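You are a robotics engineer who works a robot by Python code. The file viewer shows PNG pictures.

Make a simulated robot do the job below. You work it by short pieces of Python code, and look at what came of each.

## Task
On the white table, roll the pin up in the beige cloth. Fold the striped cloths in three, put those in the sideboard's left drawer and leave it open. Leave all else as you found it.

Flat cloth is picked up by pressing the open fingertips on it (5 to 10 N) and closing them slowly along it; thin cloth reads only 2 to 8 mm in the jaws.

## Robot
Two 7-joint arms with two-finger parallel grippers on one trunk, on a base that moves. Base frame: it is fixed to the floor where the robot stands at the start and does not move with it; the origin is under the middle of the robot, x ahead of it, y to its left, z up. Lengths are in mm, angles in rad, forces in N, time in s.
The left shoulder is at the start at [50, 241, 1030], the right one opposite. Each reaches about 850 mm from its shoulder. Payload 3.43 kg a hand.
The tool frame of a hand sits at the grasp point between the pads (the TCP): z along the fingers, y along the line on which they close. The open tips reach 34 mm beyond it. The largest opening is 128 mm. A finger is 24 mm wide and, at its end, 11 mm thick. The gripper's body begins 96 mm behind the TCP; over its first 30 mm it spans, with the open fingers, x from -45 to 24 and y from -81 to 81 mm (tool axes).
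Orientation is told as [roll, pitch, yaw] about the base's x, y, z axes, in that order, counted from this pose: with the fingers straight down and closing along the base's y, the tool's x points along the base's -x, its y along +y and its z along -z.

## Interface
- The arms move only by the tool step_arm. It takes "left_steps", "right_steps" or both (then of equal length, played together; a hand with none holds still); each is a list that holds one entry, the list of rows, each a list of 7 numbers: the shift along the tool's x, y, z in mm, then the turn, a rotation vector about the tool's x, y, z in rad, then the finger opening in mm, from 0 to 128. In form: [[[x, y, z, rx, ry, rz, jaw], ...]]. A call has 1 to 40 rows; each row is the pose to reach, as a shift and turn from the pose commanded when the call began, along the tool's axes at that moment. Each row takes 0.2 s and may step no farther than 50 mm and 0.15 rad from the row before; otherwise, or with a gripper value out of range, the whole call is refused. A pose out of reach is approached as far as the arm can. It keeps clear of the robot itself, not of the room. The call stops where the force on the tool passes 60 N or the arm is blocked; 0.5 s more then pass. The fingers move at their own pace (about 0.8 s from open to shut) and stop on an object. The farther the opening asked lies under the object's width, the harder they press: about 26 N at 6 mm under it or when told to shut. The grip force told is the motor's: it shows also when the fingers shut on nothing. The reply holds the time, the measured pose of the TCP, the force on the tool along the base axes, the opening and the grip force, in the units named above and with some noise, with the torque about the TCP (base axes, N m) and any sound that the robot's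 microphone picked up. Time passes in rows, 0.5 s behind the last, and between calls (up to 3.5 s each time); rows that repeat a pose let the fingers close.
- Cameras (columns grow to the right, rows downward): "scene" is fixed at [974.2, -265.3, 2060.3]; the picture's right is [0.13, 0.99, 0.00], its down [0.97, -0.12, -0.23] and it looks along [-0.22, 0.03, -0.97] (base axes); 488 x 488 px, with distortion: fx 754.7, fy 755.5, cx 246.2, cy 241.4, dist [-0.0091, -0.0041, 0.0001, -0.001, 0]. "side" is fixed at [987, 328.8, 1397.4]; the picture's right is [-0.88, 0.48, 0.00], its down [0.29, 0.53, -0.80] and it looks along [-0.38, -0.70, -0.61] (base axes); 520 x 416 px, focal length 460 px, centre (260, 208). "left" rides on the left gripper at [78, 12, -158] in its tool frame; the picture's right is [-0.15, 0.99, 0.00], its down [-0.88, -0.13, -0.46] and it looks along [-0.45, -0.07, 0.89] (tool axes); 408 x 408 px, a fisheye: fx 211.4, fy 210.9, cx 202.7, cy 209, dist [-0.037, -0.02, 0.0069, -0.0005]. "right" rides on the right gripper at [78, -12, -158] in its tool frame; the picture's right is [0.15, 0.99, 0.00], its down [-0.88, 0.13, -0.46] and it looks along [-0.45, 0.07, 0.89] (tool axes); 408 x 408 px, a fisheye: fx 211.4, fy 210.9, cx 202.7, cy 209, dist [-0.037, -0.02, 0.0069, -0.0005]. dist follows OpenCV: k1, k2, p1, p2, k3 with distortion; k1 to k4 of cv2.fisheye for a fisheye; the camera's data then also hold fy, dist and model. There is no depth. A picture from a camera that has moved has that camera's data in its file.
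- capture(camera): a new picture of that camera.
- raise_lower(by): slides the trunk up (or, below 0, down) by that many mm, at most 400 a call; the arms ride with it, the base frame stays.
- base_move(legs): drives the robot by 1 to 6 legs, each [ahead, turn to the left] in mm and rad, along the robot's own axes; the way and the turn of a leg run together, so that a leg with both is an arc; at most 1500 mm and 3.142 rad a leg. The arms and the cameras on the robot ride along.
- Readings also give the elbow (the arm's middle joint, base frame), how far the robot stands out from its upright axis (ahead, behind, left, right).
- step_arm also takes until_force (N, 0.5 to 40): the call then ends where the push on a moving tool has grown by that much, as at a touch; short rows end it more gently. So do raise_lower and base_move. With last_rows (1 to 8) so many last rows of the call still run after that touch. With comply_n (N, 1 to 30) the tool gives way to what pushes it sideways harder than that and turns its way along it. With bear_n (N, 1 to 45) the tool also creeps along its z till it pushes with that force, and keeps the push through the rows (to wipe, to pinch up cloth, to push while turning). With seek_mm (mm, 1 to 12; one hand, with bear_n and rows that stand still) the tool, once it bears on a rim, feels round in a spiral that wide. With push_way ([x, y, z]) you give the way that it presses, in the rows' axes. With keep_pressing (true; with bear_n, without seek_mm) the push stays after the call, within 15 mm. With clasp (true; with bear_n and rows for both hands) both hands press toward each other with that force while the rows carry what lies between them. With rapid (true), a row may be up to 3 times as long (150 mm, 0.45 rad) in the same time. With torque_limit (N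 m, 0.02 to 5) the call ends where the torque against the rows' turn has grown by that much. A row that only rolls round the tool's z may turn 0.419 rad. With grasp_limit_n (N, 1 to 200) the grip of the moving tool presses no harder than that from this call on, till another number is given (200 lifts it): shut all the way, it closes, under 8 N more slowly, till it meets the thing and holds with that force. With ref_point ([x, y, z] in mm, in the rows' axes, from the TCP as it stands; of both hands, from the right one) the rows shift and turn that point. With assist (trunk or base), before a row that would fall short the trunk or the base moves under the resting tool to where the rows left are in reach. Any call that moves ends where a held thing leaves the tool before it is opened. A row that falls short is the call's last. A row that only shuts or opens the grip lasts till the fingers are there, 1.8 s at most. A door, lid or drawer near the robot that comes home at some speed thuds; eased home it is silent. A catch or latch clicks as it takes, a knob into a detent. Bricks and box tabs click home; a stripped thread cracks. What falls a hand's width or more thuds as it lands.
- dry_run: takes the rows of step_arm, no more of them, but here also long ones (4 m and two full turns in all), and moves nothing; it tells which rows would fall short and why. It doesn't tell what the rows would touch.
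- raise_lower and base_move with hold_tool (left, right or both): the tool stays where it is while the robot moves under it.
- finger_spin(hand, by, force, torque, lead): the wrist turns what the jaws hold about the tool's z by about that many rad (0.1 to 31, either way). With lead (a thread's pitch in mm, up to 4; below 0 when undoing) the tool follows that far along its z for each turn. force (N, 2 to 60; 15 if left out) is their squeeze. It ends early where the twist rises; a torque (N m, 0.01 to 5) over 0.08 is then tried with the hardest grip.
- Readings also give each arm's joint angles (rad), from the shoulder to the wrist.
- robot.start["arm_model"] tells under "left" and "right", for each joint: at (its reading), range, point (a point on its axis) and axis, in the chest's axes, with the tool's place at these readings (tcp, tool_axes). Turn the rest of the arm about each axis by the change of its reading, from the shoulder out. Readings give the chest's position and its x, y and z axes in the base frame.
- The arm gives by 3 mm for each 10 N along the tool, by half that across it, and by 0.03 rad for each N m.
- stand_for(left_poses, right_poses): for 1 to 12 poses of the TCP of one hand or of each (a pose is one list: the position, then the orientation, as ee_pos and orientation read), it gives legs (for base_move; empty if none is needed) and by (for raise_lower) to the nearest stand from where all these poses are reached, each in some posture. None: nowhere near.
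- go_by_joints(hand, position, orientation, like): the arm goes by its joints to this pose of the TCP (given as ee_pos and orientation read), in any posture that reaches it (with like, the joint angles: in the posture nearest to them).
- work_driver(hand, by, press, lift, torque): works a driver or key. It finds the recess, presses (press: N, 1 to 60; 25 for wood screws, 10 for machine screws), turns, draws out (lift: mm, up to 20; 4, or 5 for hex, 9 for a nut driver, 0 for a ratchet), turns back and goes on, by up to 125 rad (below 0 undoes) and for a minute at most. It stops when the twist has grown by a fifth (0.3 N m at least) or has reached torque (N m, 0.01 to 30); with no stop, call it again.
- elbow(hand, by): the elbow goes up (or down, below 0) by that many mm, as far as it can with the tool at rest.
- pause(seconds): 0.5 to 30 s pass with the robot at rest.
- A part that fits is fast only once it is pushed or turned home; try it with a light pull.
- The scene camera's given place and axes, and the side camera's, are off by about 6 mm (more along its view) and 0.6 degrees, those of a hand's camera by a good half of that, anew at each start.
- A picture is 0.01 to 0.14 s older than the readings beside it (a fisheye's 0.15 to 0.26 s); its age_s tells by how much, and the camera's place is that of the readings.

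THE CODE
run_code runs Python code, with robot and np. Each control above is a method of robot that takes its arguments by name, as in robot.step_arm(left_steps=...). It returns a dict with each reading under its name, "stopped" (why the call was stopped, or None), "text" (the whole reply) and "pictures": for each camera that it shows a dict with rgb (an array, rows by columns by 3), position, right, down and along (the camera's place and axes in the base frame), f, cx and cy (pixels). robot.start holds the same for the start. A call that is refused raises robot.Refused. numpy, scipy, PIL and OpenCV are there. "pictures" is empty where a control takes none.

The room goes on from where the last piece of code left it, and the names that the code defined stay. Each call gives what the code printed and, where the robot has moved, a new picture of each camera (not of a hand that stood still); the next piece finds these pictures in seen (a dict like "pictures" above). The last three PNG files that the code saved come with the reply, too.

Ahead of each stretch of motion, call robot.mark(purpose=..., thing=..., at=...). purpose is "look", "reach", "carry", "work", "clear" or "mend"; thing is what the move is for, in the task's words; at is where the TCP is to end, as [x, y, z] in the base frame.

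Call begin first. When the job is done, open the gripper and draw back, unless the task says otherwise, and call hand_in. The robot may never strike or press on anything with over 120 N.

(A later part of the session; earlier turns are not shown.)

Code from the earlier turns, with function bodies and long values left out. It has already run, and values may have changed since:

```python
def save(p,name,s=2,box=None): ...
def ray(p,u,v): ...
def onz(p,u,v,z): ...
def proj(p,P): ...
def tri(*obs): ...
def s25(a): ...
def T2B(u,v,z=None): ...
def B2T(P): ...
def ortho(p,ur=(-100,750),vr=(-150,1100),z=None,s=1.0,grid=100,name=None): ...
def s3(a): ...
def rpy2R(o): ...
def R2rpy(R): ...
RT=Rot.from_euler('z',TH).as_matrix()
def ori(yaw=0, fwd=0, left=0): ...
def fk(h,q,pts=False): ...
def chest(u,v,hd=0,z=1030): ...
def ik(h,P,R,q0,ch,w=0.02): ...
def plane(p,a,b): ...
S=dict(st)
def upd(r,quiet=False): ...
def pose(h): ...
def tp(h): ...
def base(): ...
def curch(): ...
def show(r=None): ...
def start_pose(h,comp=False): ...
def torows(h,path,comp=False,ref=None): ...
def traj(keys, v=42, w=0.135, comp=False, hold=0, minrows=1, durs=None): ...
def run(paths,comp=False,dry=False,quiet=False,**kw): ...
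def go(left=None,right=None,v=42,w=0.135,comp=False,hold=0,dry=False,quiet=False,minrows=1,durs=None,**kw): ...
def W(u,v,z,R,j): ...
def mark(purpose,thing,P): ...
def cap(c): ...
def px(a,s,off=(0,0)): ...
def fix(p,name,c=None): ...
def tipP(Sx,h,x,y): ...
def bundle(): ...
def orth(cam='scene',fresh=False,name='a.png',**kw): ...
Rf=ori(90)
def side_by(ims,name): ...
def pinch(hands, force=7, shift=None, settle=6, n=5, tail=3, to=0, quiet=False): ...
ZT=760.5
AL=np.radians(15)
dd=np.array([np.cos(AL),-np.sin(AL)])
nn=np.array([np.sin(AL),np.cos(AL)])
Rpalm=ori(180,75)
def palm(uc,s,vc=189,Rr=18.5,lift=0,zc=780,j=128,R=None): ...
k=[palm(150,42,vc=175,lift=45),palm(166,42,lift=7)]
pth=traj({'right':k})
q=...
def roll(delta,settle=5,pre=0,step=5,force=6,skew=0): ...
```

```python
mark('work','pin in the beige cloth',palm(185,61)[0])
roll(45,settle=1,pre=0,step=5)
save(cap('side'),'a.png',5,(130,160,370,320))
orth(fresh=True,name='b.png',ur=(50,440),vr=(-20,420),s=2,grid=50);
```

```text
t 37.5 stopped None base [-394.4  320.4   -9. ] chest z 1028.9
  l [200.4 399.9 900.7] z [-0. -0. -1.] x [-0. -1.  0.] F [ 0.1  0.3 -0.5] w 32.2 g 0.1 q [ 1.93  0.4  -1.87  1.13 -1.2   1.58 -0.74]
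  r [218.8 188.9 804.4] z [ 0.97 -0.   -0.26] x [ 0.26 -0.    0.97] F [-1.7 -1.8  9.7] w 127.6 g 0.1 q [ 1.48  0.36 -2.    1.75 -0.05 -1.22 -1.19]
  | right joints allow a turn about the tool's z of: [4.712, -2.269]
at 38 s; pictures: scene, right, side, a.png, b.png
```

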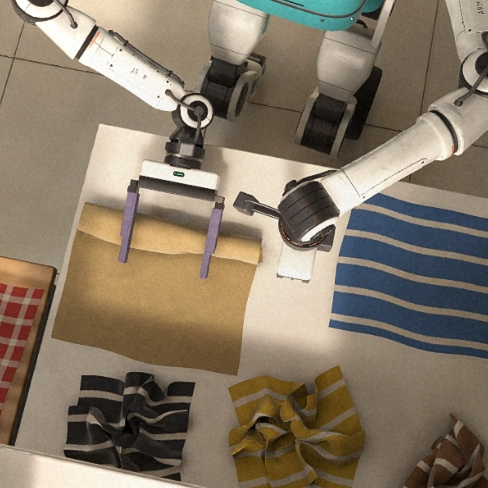

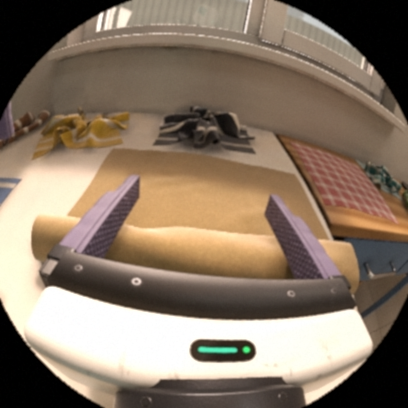

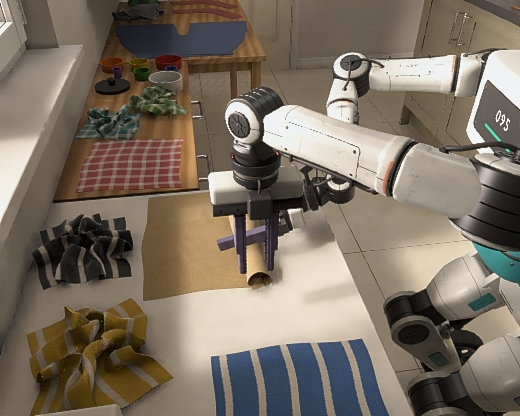

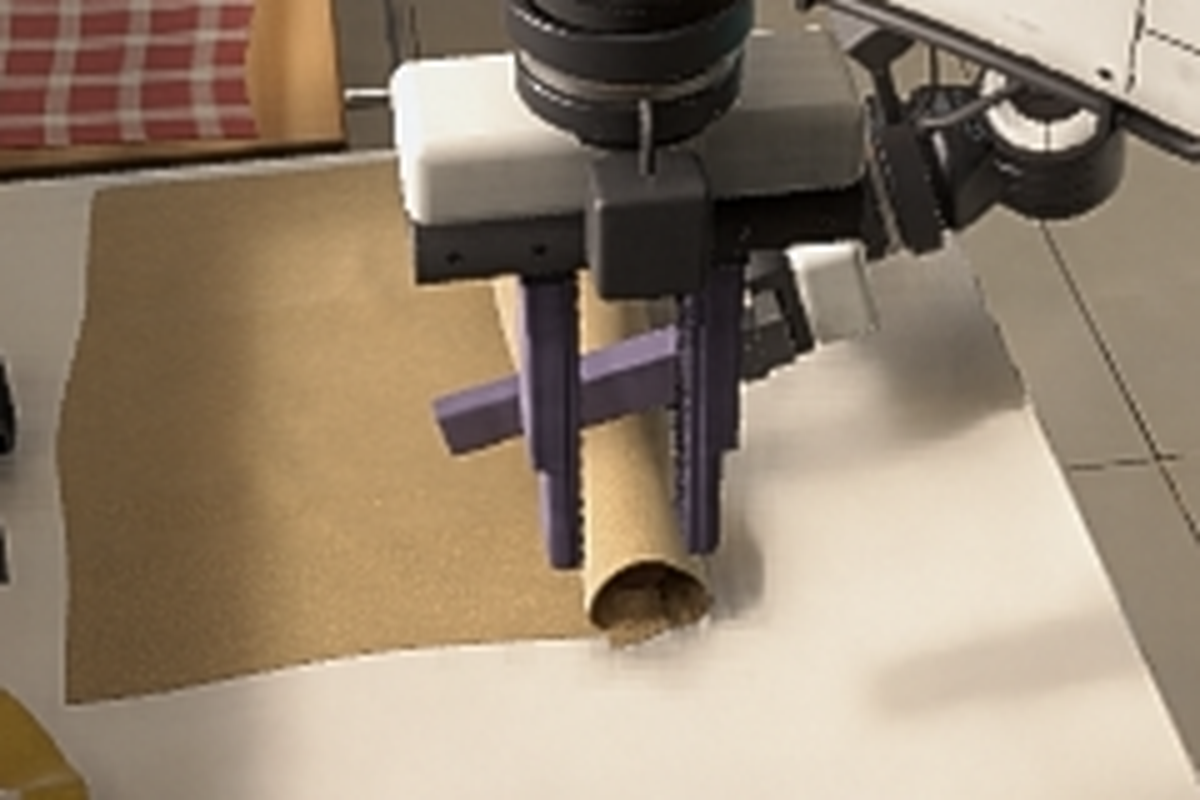

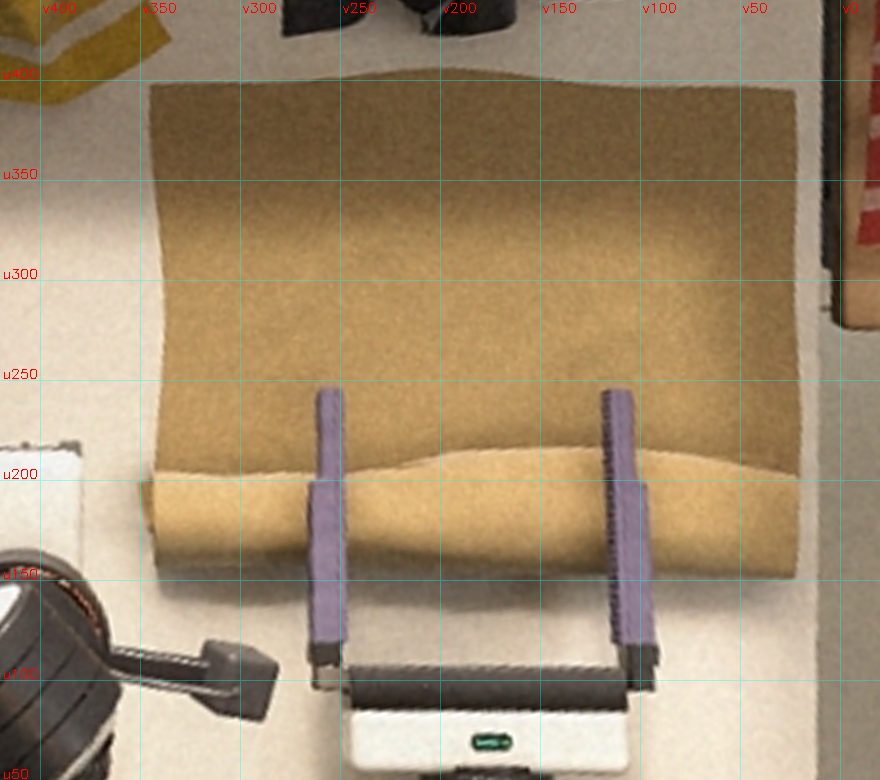

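```python
mark('work','pin in the beige cloth',palm(221,97)[0])
roll(36,settle=0,pre=0,step=6)
save(cap('side'),'a.png',5,(130,160,370,320))
orth(fresh=True,name='b.png',ur=(50,440),vr=(-20,420),s=2,grid=50);
```

```text
t 39.3 stopped None base [-394.4  320.4   -9. ] chest z 1028.8
  l [200.4 400.  900.6] z [-0. -0. -1.] x [-0. -1.  0.] F [ 0.1  0.3 -0.5] w 32.2 g 0.1 q [ 1.93  0.4  -1.87  1.13 -1.2   1.58 -0.74]
  r [290.  188.7 794.2] z [ 0.96 -0.01 -0.27] x [ 0.27 -0.    0.96] F [-1.5 -1.7  7.3] w 127.6 g 0.1 q [ 1.45  0.26 -1.97  1.42 -0.01 -0.99 -1.22]
  | right joints allow a turn about the tool's z of: [4.538, -2.269]
at 39 s; pictures: scene, right, side, a.png, b.png
```

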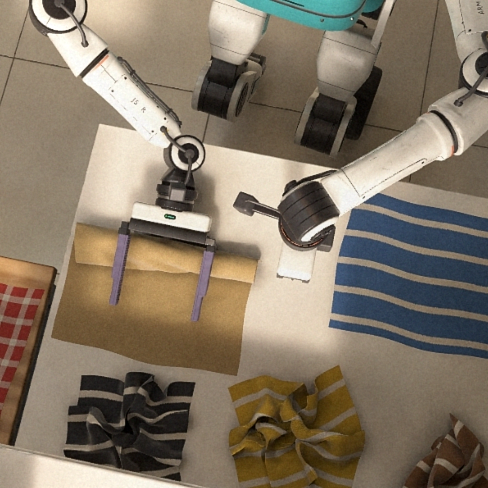

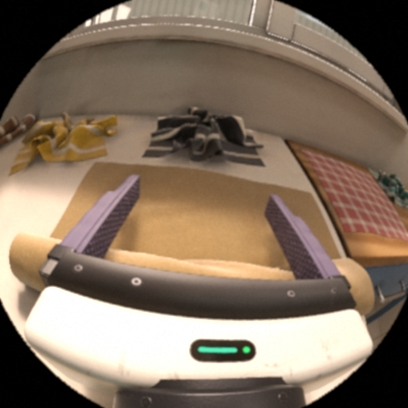

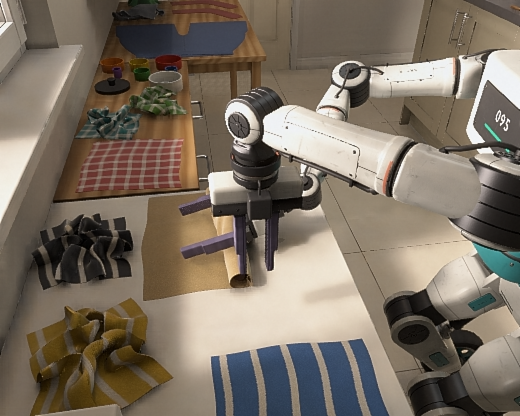

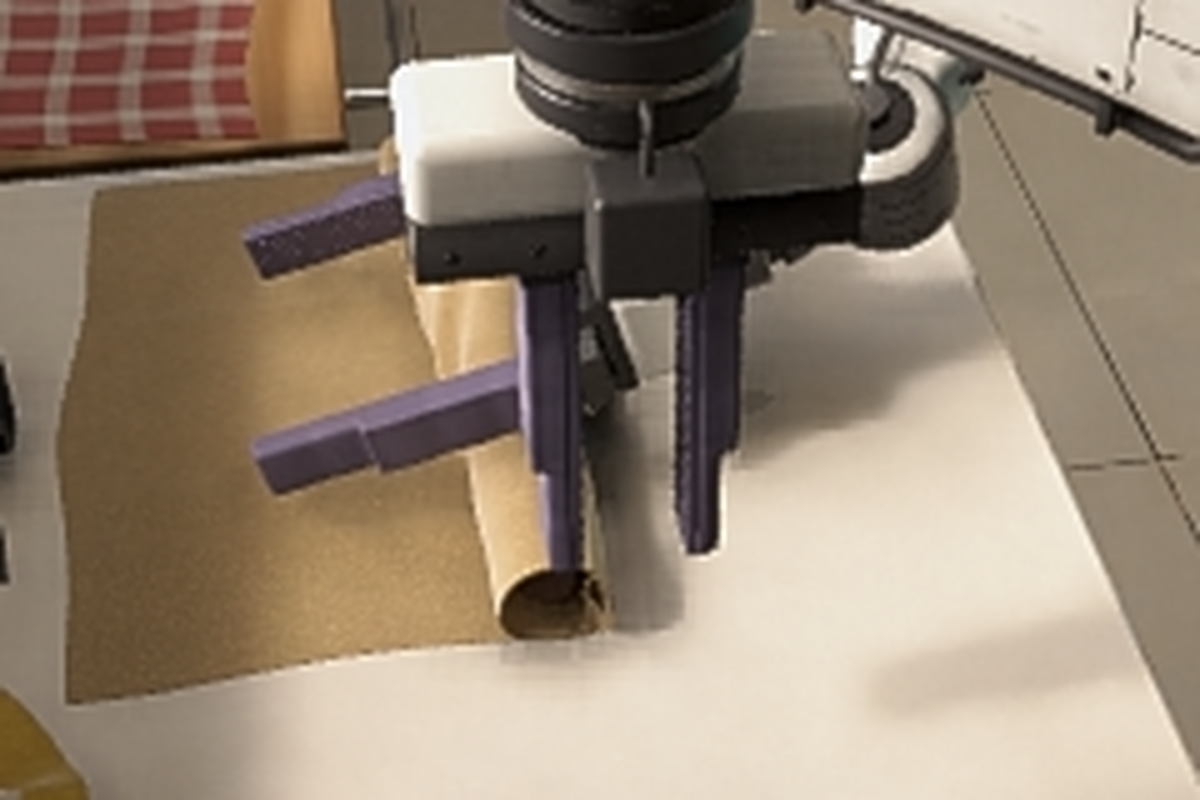

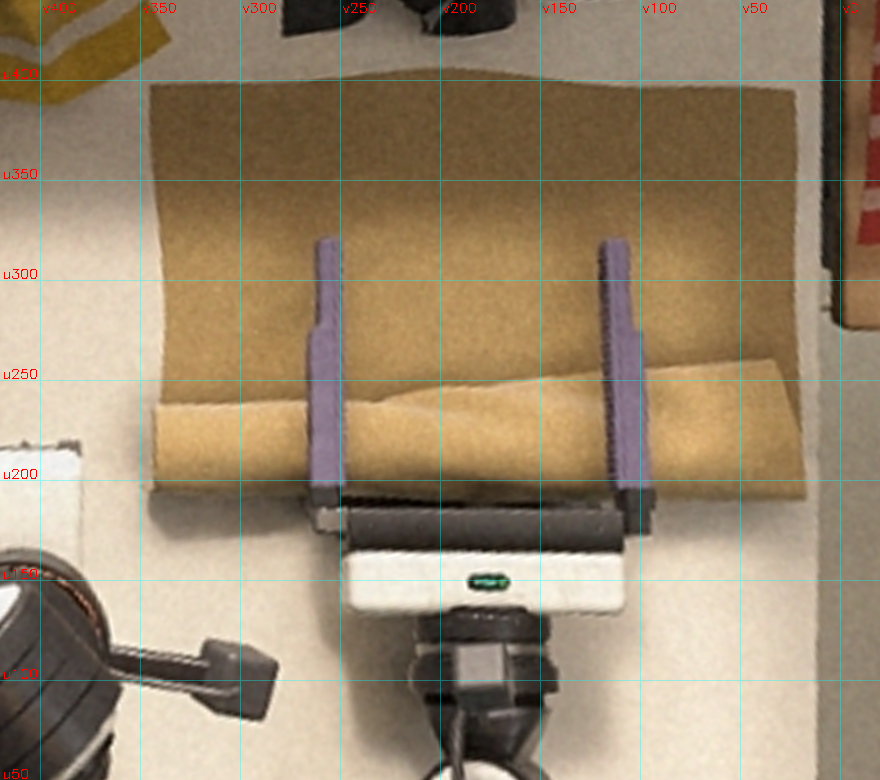

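```python
mark('reach','pin in the beige cloth',palm(220,12,lift=8)[0])
go(right=[palm(221,95,lift=16,zc=781),palm(219,30,lift=18,zc=781),palm(220,12,lift=9,zc=781)],v=30,comp=True)
save(cap('left'),'a.png',6,(110,0,280,150))
orth(fresh=True,name='b.png',ur=(150,420),vr=(-20,420),s=3,grid=50,z=ZT+19);
save(cap('right'),'c.png',4,(30,130,380,290))
```

```text
t 40.7 stopped None base [-394.4  320.4   -9. ] chest z 1030.3
  l [201.  399.9 900.2] z [-0. -0. -1.] x [-0. -1.  0.] F [-0.3  0.8  0.1] w 32.2 g 0.0 q [ 1.93  0.41 -1.87  1.13 -1.2   1.58 -0.74]
  r [207.  189.2 820.7] z [ 0.97  0.   -0.25] x [0.25 0.01 0.97] F [ 1.1 -1.6 -1.4] w 127.6 g 0.1 q [ 1.5   0.39 -1.99  1.83 -0.03 -1.25 -1.23]
  | right joints allow a turn about the tool's z of: [4.712, -2.269]
at 41 s; pictures: scene, right, side, a.png, b.png, c.png
```

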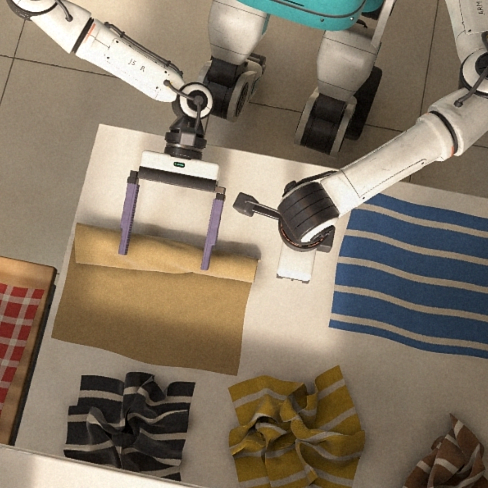

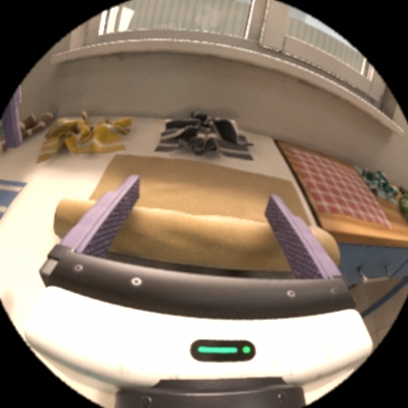

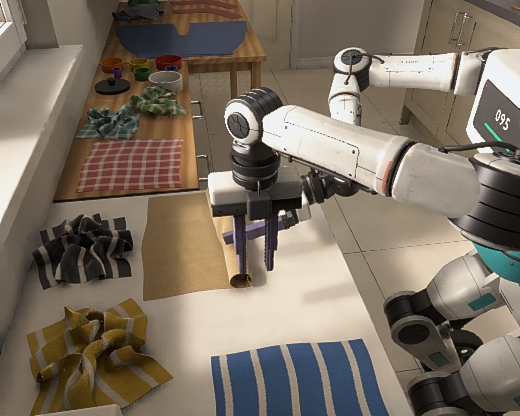

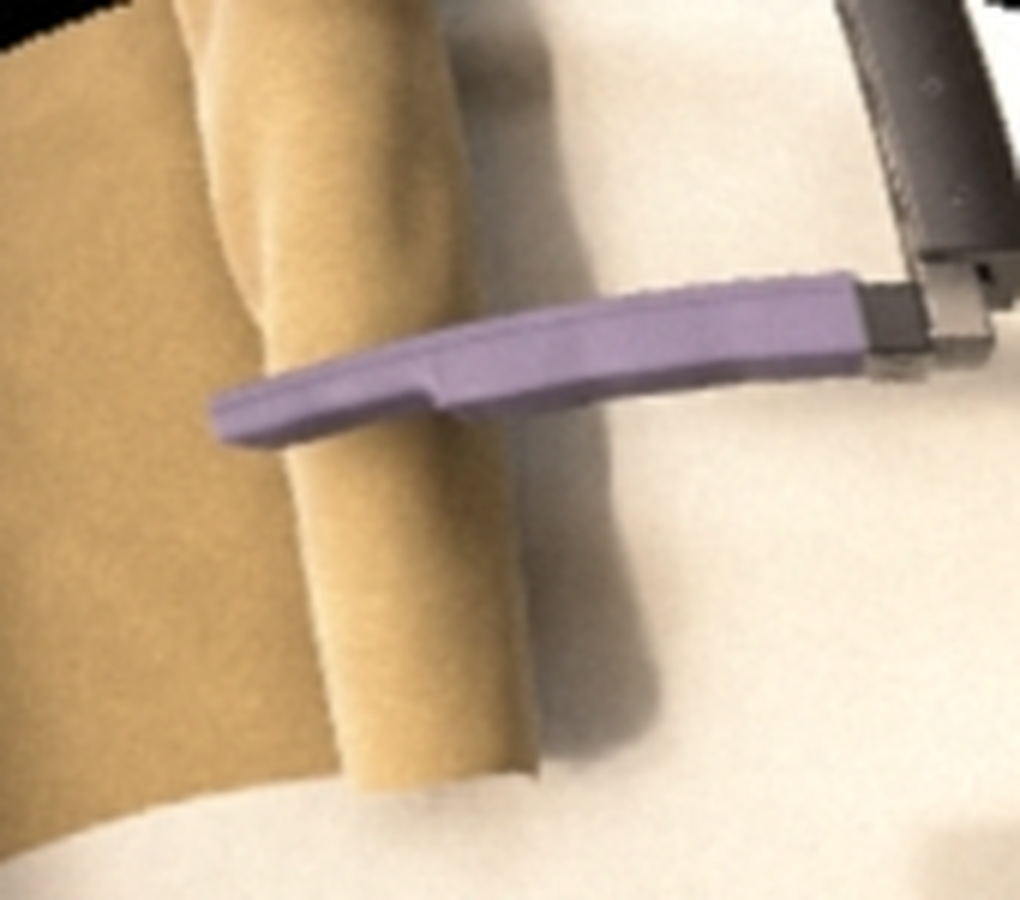

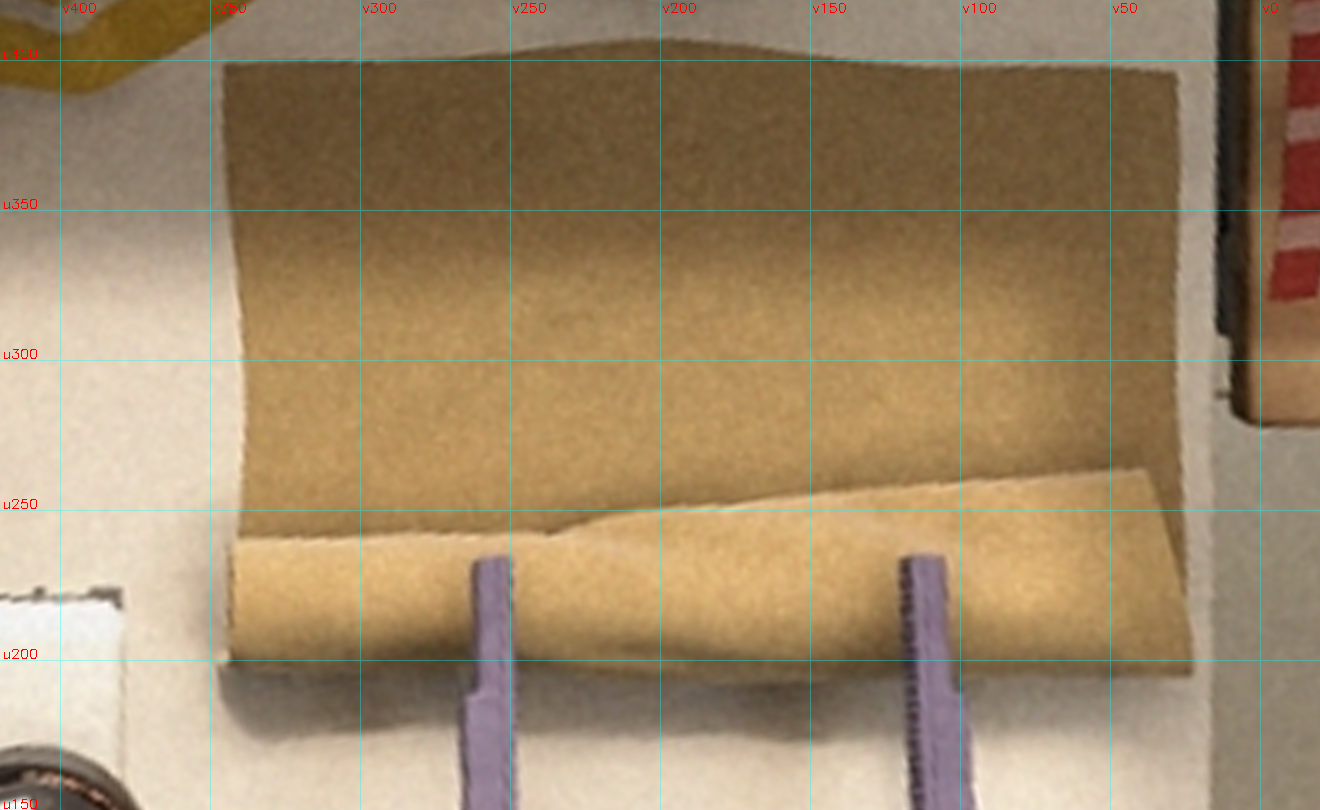

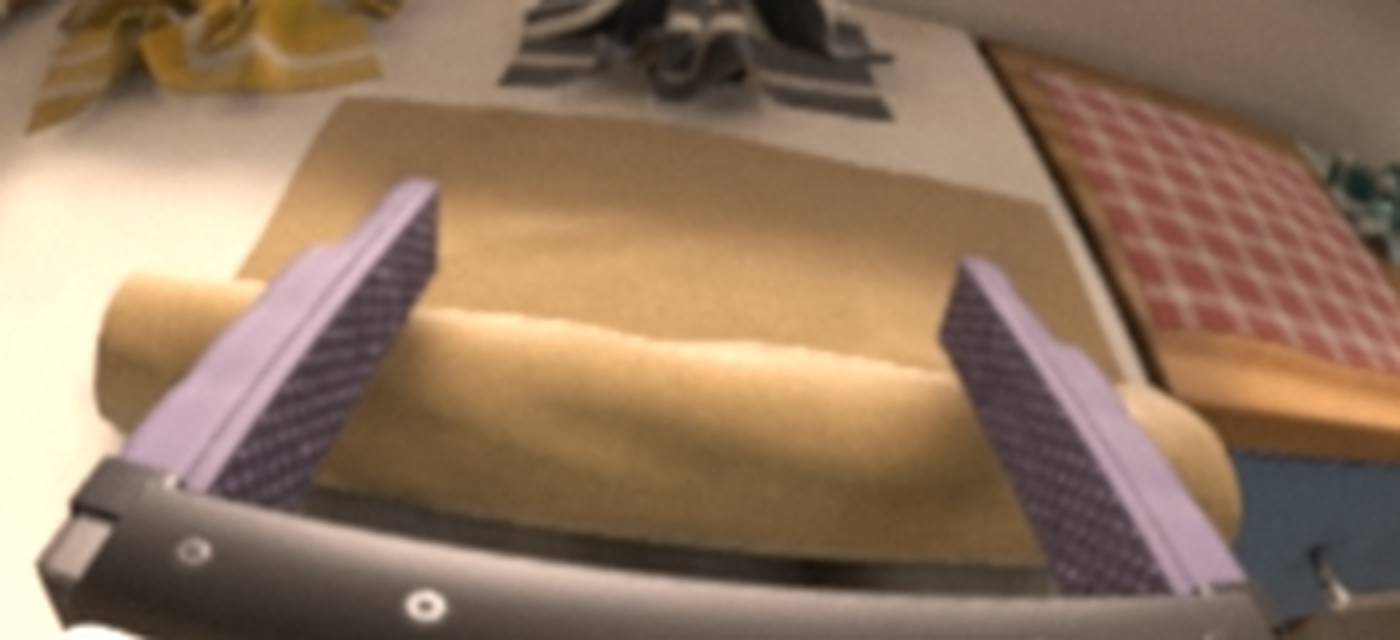

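```python
mark('work','pin in the beige cloth',palm(303,96)[0])
roll(83,settle=5,pre=4,step=7)
save(cap('side'),'a.png',5,(100,160,340,320))
orth(fresh=True,name='b.png',ur=(200,470),vr=(-20,420),s=3,grid=50,z=ZT+19);
```

```text
t 44.8 stopped None base [-394.4  320.4   -9. ] chest z 1030.4
  l [200.2 399.9 900.9] z [-0. -0. -1.] x [-0. -1.  0.] F [-0.2  0.8  0.2] w 32.2 g 0.0 q [ 1.93  0.41 -1.87  1.13 -1.2   1.58 -0.74]
  r [368.  188.7 795.6] z [ 0.96  0.   -0.26] x [ 0.26 -0.    0.96] F [-2.1 -2.3  8.9] w 127.6 g 0.0 q [ 1.4   0.08 -1.93  0.96  0.02 -0.7  -1.26]
  | right joints allow a turn about the tool's z of: [4.014, -2.269]
at 45 s; pictures: scene, right, side, a.png, b.png
```

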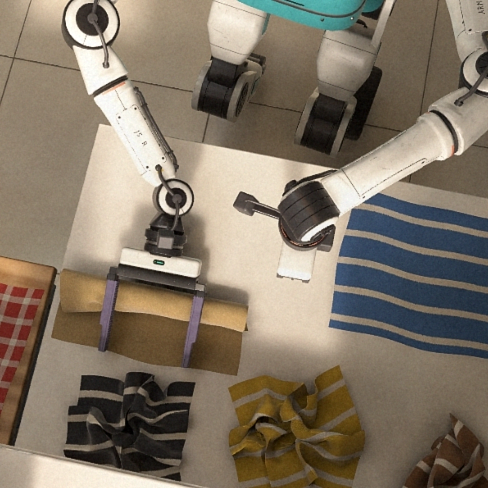

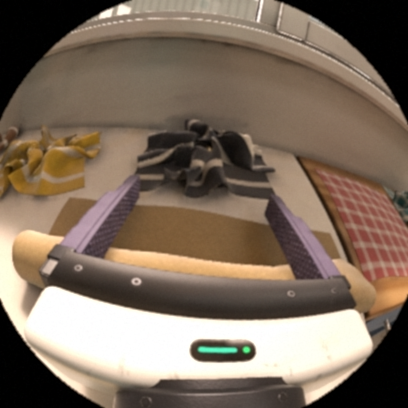

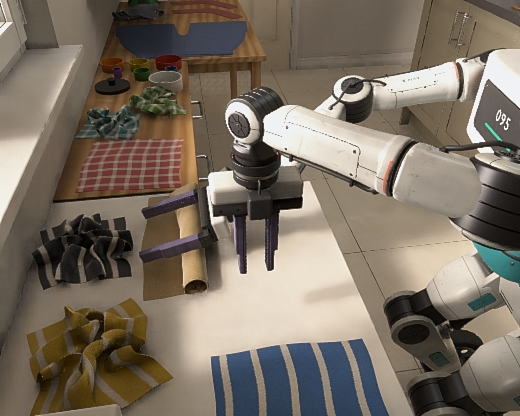

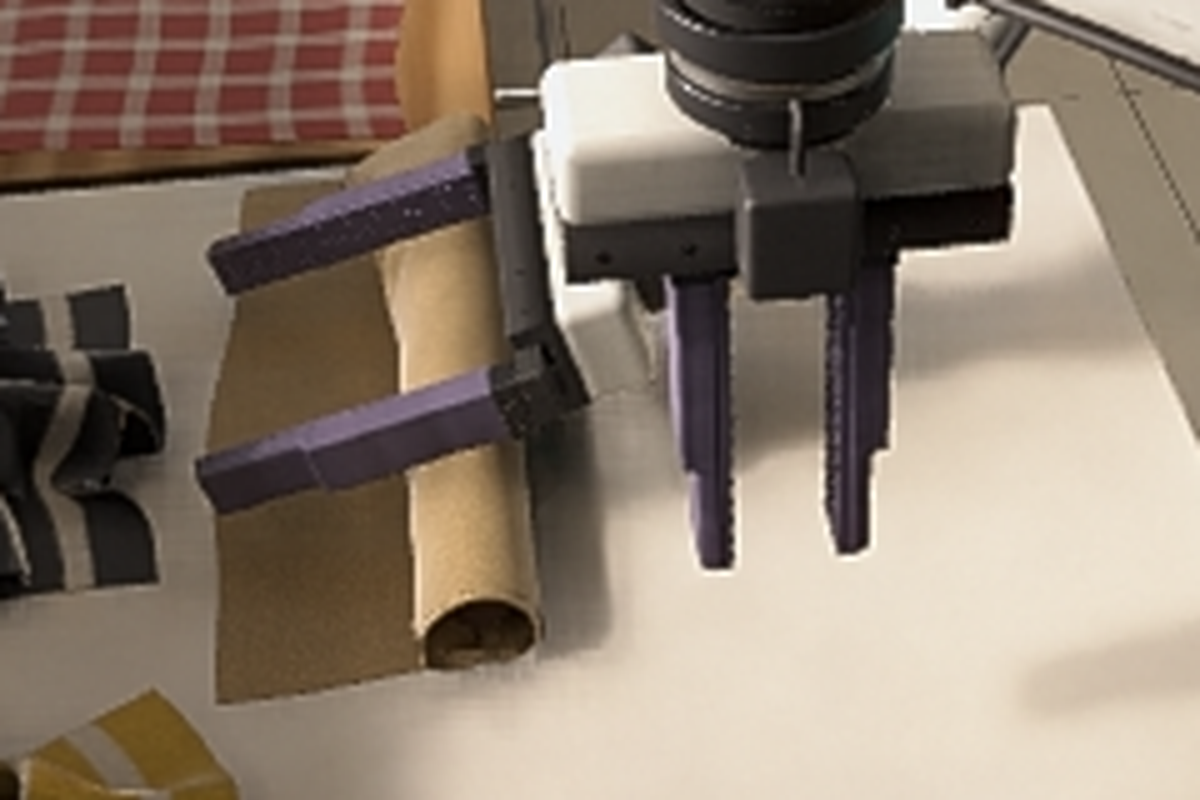

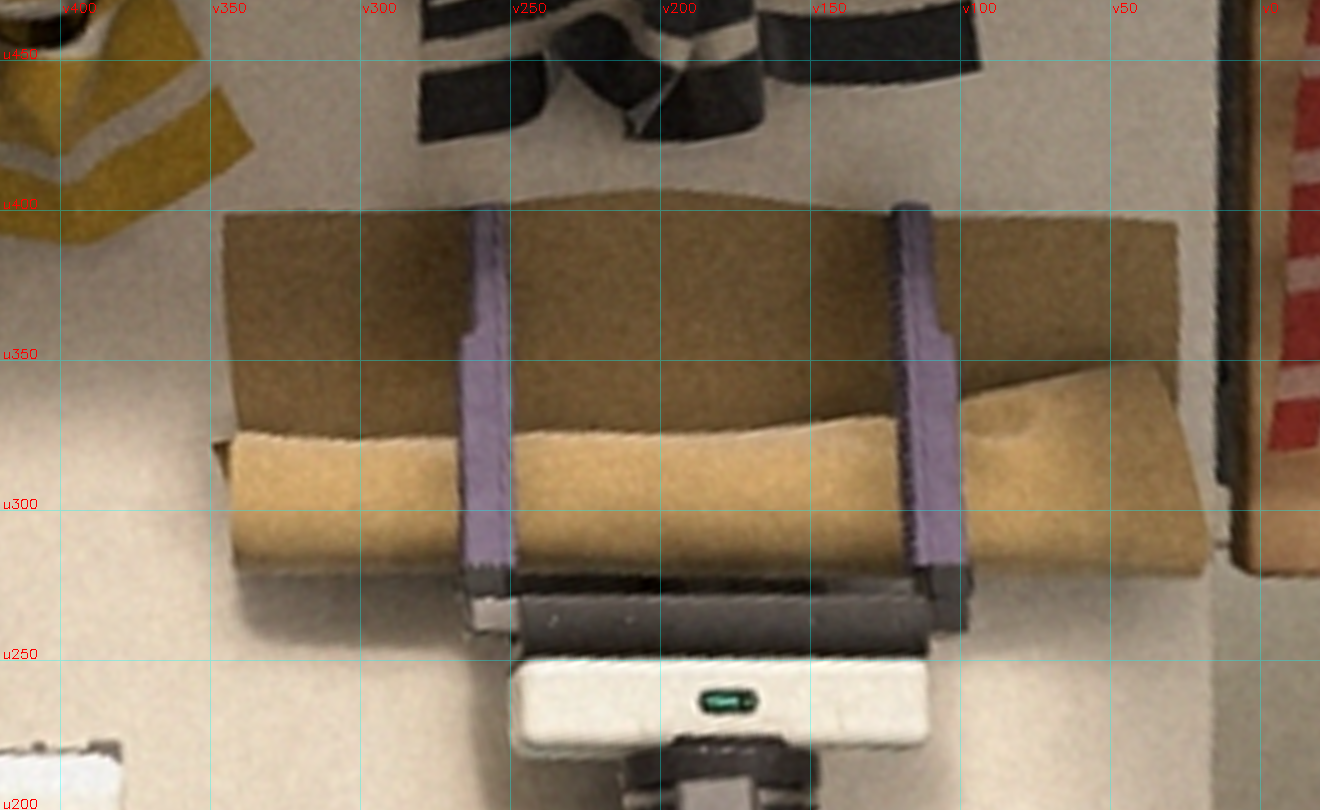

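```python
mark('clear','pin in the beige cloth',T2B(72,208,848))
go(right=[palm(301,93,lift=17,zc=783),W(250,195,840,Rpalm,128),W(72,208,848,Rpalm,128)],v=40,comp=True,quiet=True)
mark('reach','pin in the beige cloth',T2B(302,189,802))
upd(robot.base_move(legs=[[120,0]]))
orth(fresh=True,name='b.png',ur=(200,470),vr=(-20,420),s=3,grid=50,z=ZT+19);
k=[W(303,200,860,Rf,80),W(302,189,802,Rf,76)]
go(left=k,dry=True);
```

```text
t 48.6 stopped None base [-272.   302.1   -9.4] chest z 1030.3
  l [317.9 381.1 899.9] z [-0.  0. -1.] x [-0. -1. -0.] F [-0.1  0.3 -0.3] w 32.2 g 0.1 q [ 1.93  0.41 -1.87  1.13 -1.2   1.58 -0.74]
  r [187.1 188.6 840.6] z [ 0.97  0.01 -0.25] x [0.25 0.01 0.97] F [-1.7 -1.9 -0.9] w 127.6 g 0.0 q [ 1.47  0.4  -2.    2.29 -0.09 -1.71 -1.24]
DRY 8 rows: every row is in reach
at 49 s; pictures: scene, right, left, side, b.png
```

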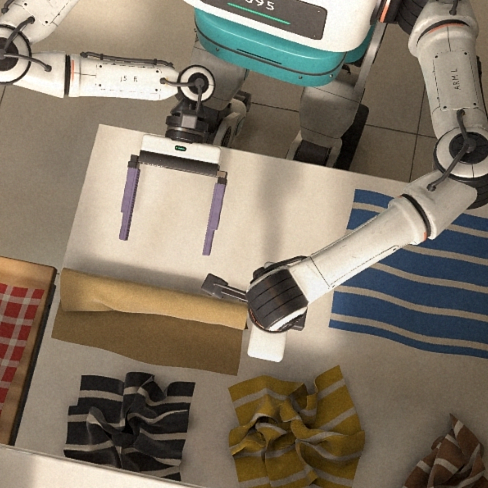

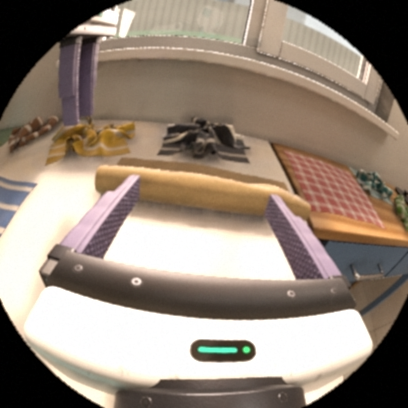

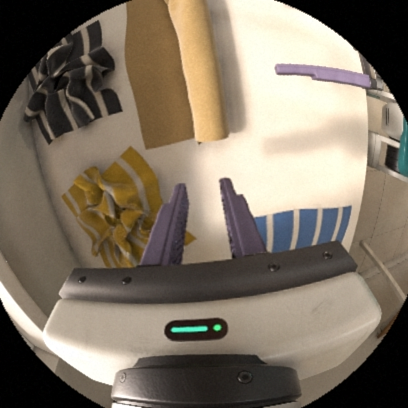

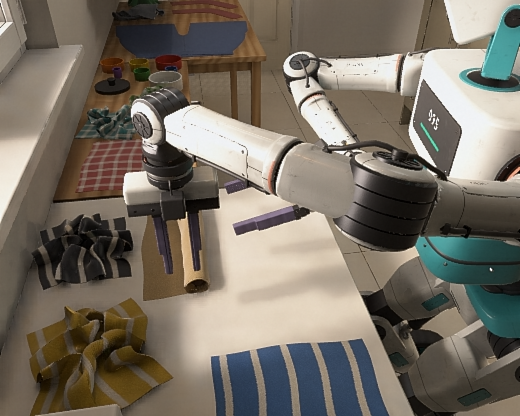

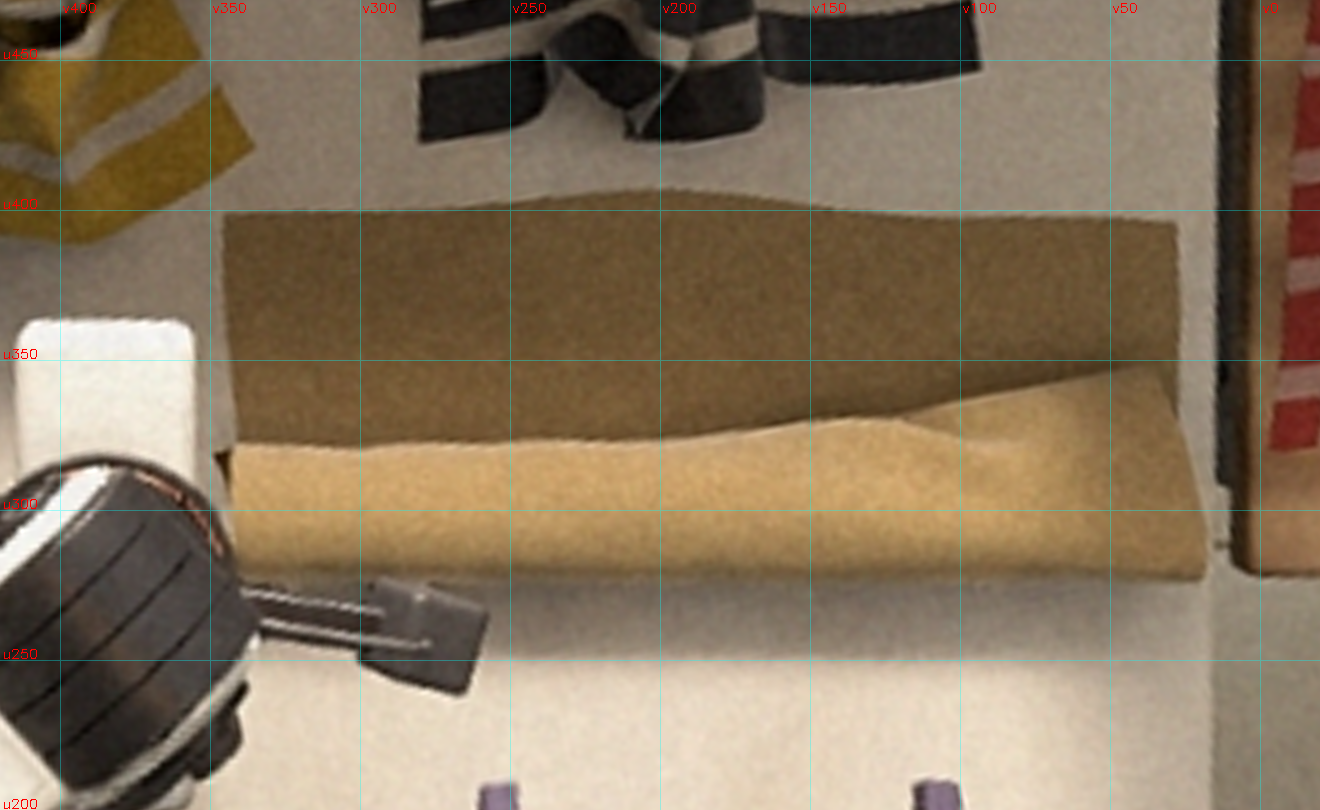

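```python
go(left=[W(302,200,862,Rf,80),W(301,189,803,Rf,74)],quiet=True)
go(left=[W(301,189,803,Rf,25)])
mark('carry','pin in the beige cloth',T2B(236,199,804))
go(left=[W(270,194,805,Rf,25),W(236,199,803.5,Rf,25)],v=14,quiet=True)
mark('clear','pin in the beige cloth',T2B(270,390,890))
go(left=[W(236,199,803.5,Rf,72)],quiet=True)
go(left=[W(238,202,862,Rf,72),W(262,300,892,Rf,60),W(275,410,895,Rf,40)])
orth(fresh=True,name='b.png',ur=(150,470),vr=(-20,420),s=3,grid=50,z=ZT+19);
```

```text
t 51.7 stopped None base [-271.5  302.    -9.4] chest z 1030.3
  l [301.1 189.  803.2] z [ 0.  0. -1.] x [-0. -1. -0.] F [-0.1  0.4  0.3] w 40.0 g 26.0 q [ 1.68 -0.18 -1.87  0.6  -1.25  1.49 -0.67]
  r [187.5 188.6 840.7] z [ 0.97  0.01 -0.25] x [0.25 0.01 0.97] F [-1.2 -3.  -1.3] w 127.6 g 0.0 q [ 1.47  0.4  -2.    2.29 -0.09 -1.71 -1.24]
  | left joints allow a turn about the tool's z of: [2.269, -3.665]
t 56.6 stopped None base [-271.5  302.    -9.4] chest z 1031.2
  l [274.5 410.4 895.1] z [ 0.01  0.   -1.  ] x [-0. -1. -0.] F [ 0.4 -2.1 -0.8] w 40.0 g 0.1 q [ 1.98  0.58 -1.88  1.44 -1.23  1.54 -0.61]
  r [187.5 188.5 840.6] z [ 0.97  0.01 -0.25] x [0.25 0.01 0.97] F [-0.2 -1.8 -2.3] w 127.6 g 0.1 q [ 1.47  0.4  -2.01  2.29 -0.09 -1.71 -1.24]
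  | left joints allow a turn about the tool's z of: [2.443, -3.84]
at 57 s; pictures: scene, left, side, b.png
```

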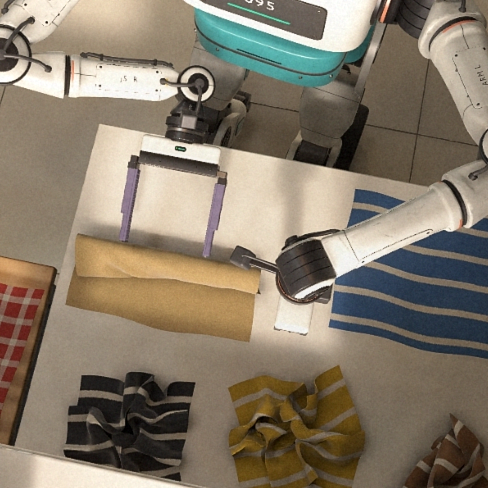

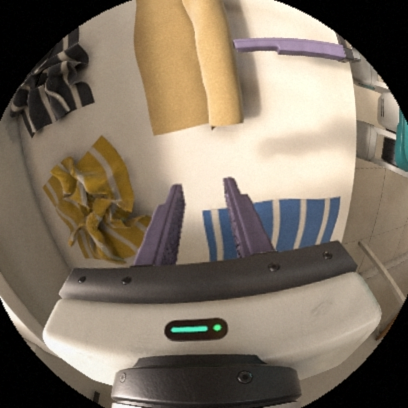

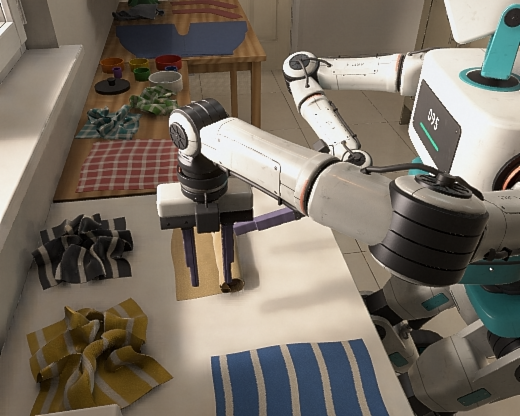

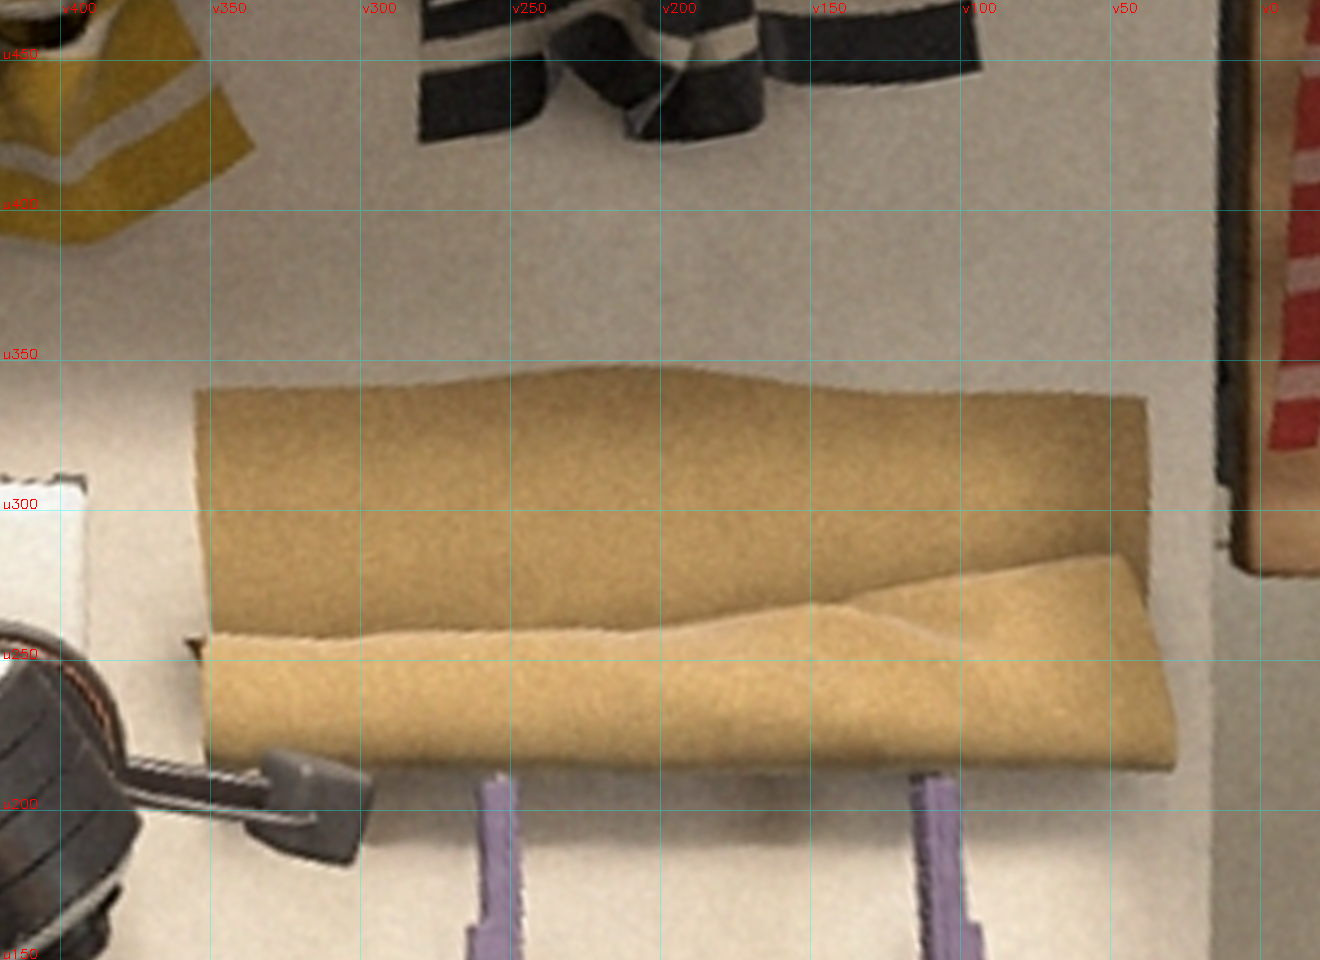

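```python
mark('reach','pin in the beige cloth',palm(236,7,vc=199,zc=781)[0])
go(right=[palm(236,7,vc=199,lift=9,zc=781.5)],v=20,quiet=True)
mark('work','pin in the beige cloth',palm(331,101,vc=199,zc=781)[0])
roll(95,settle=5,pre=4,step=7)
save(cap('side'),'a.png',5,(100,160,340,320))
orth(fresh=True,name='b.png',ur=(230,500),vr=(-20,420),s=3,grid=50,z=ZT+19);
```

```text
t 62.1 stopped None base [-271.5  302.    -9.4] chest z 1031.2
  l [274.  410.4 895.2] z [ 0.01  0.   -1.  ] x [-0. -1. -0.] F [ 0.1 -2.  -0.7] w 40.0 g 0.1 q [ 1.98  0.58 -1.88  1.44 -1.23  1.54 -0.61]
  r [403.7 198.5 793.8] z [ 0.96 -0.   -0.27] x [ 0.27 -0.    0.96] F [-0.9 -1.9  9.7] w 127.6 g 0.1 q [ 1.41  0.2  -1.92  1.4  -0.01 -1.03 -1.26]
  | right joints allow a turn about the tool's z of: [4.363, -2.269]
at 63 s; pictures: scene, right, side, a.png, b.png
```

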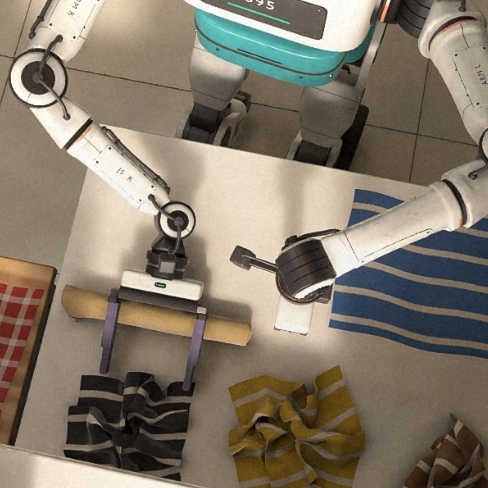

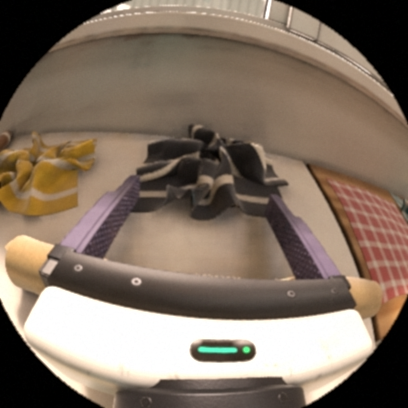

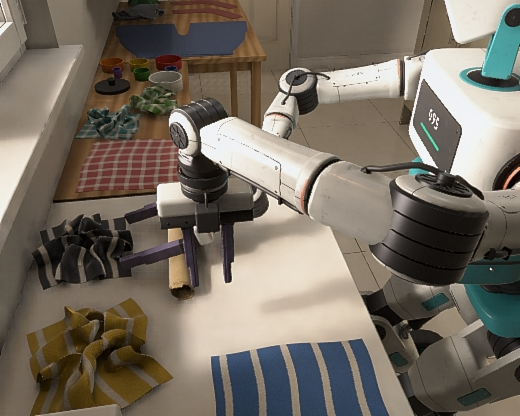

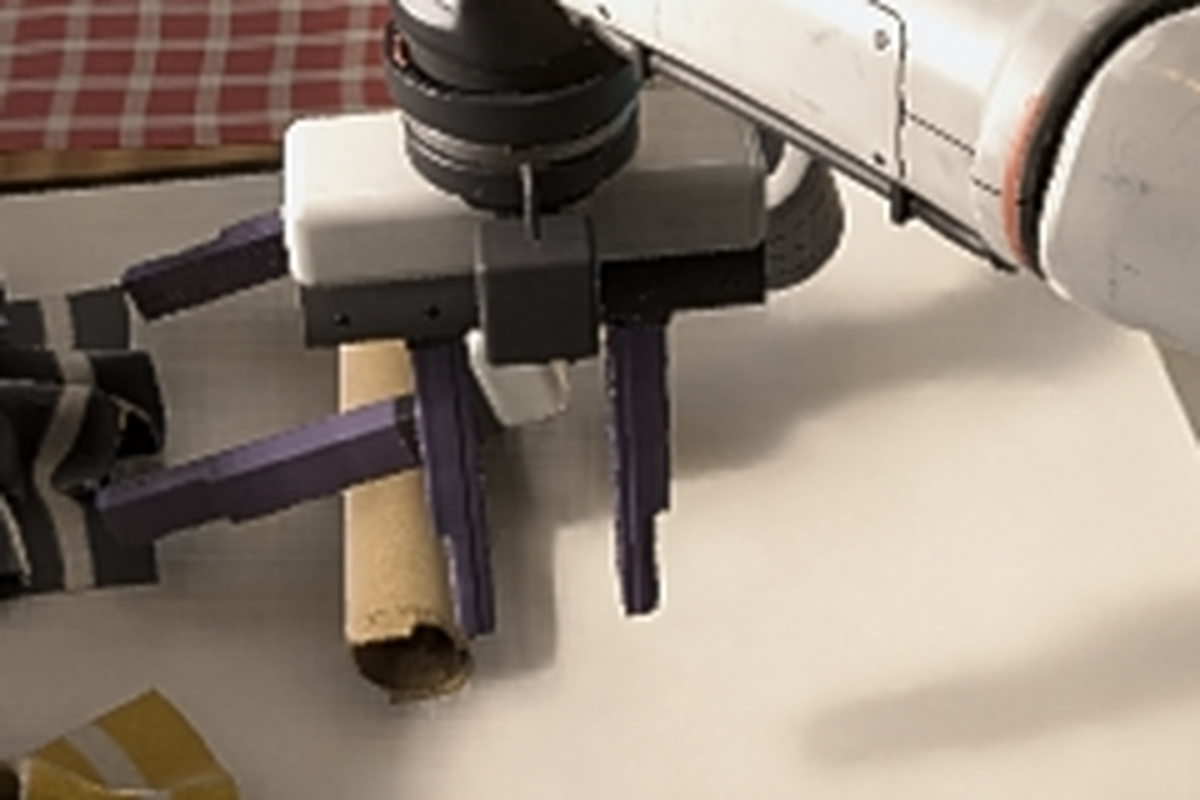

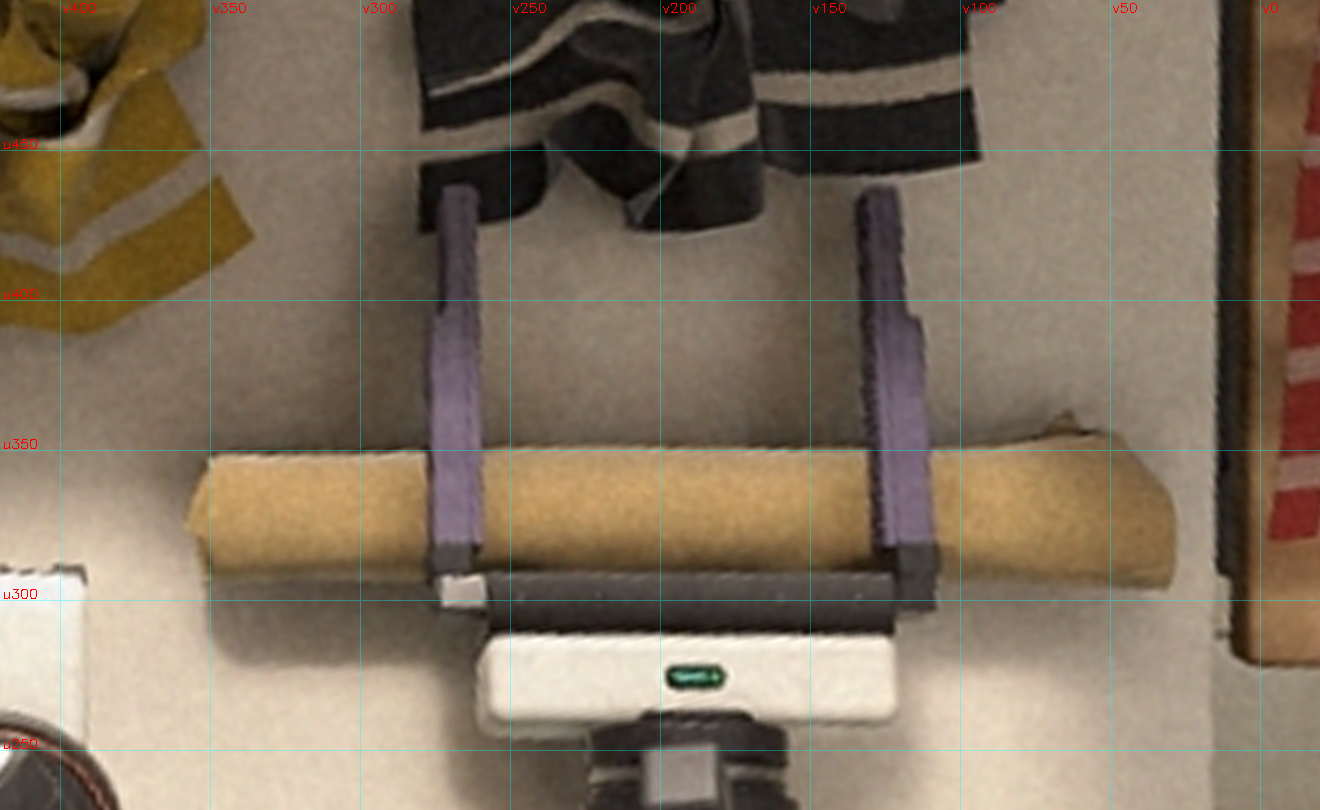

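```python
def avg(c,n=6):
    ps=[cap(c) for i in range(n)];p=dict(ps[-1]);p['rgb']=np.mean([q['rgb'] for q in ps],0).astype(np.uint8);return fix(p,c)
def gam(im,g=0.6): return (255*(im/255.)**g).astype(np.uint8)
a=avg('scene');b=avg('side')
a['rgb']=gam(a['rgb']);b['rgb']=gam(b['rgb'])
ortho(a,ur=(330,620),vr=(50,600),s=2.5,grid=50,name='a.png')
save(b,'b.png',5,(10,190,200,416))
```

```text
at 63 s; pictures: a.png, b.png
```

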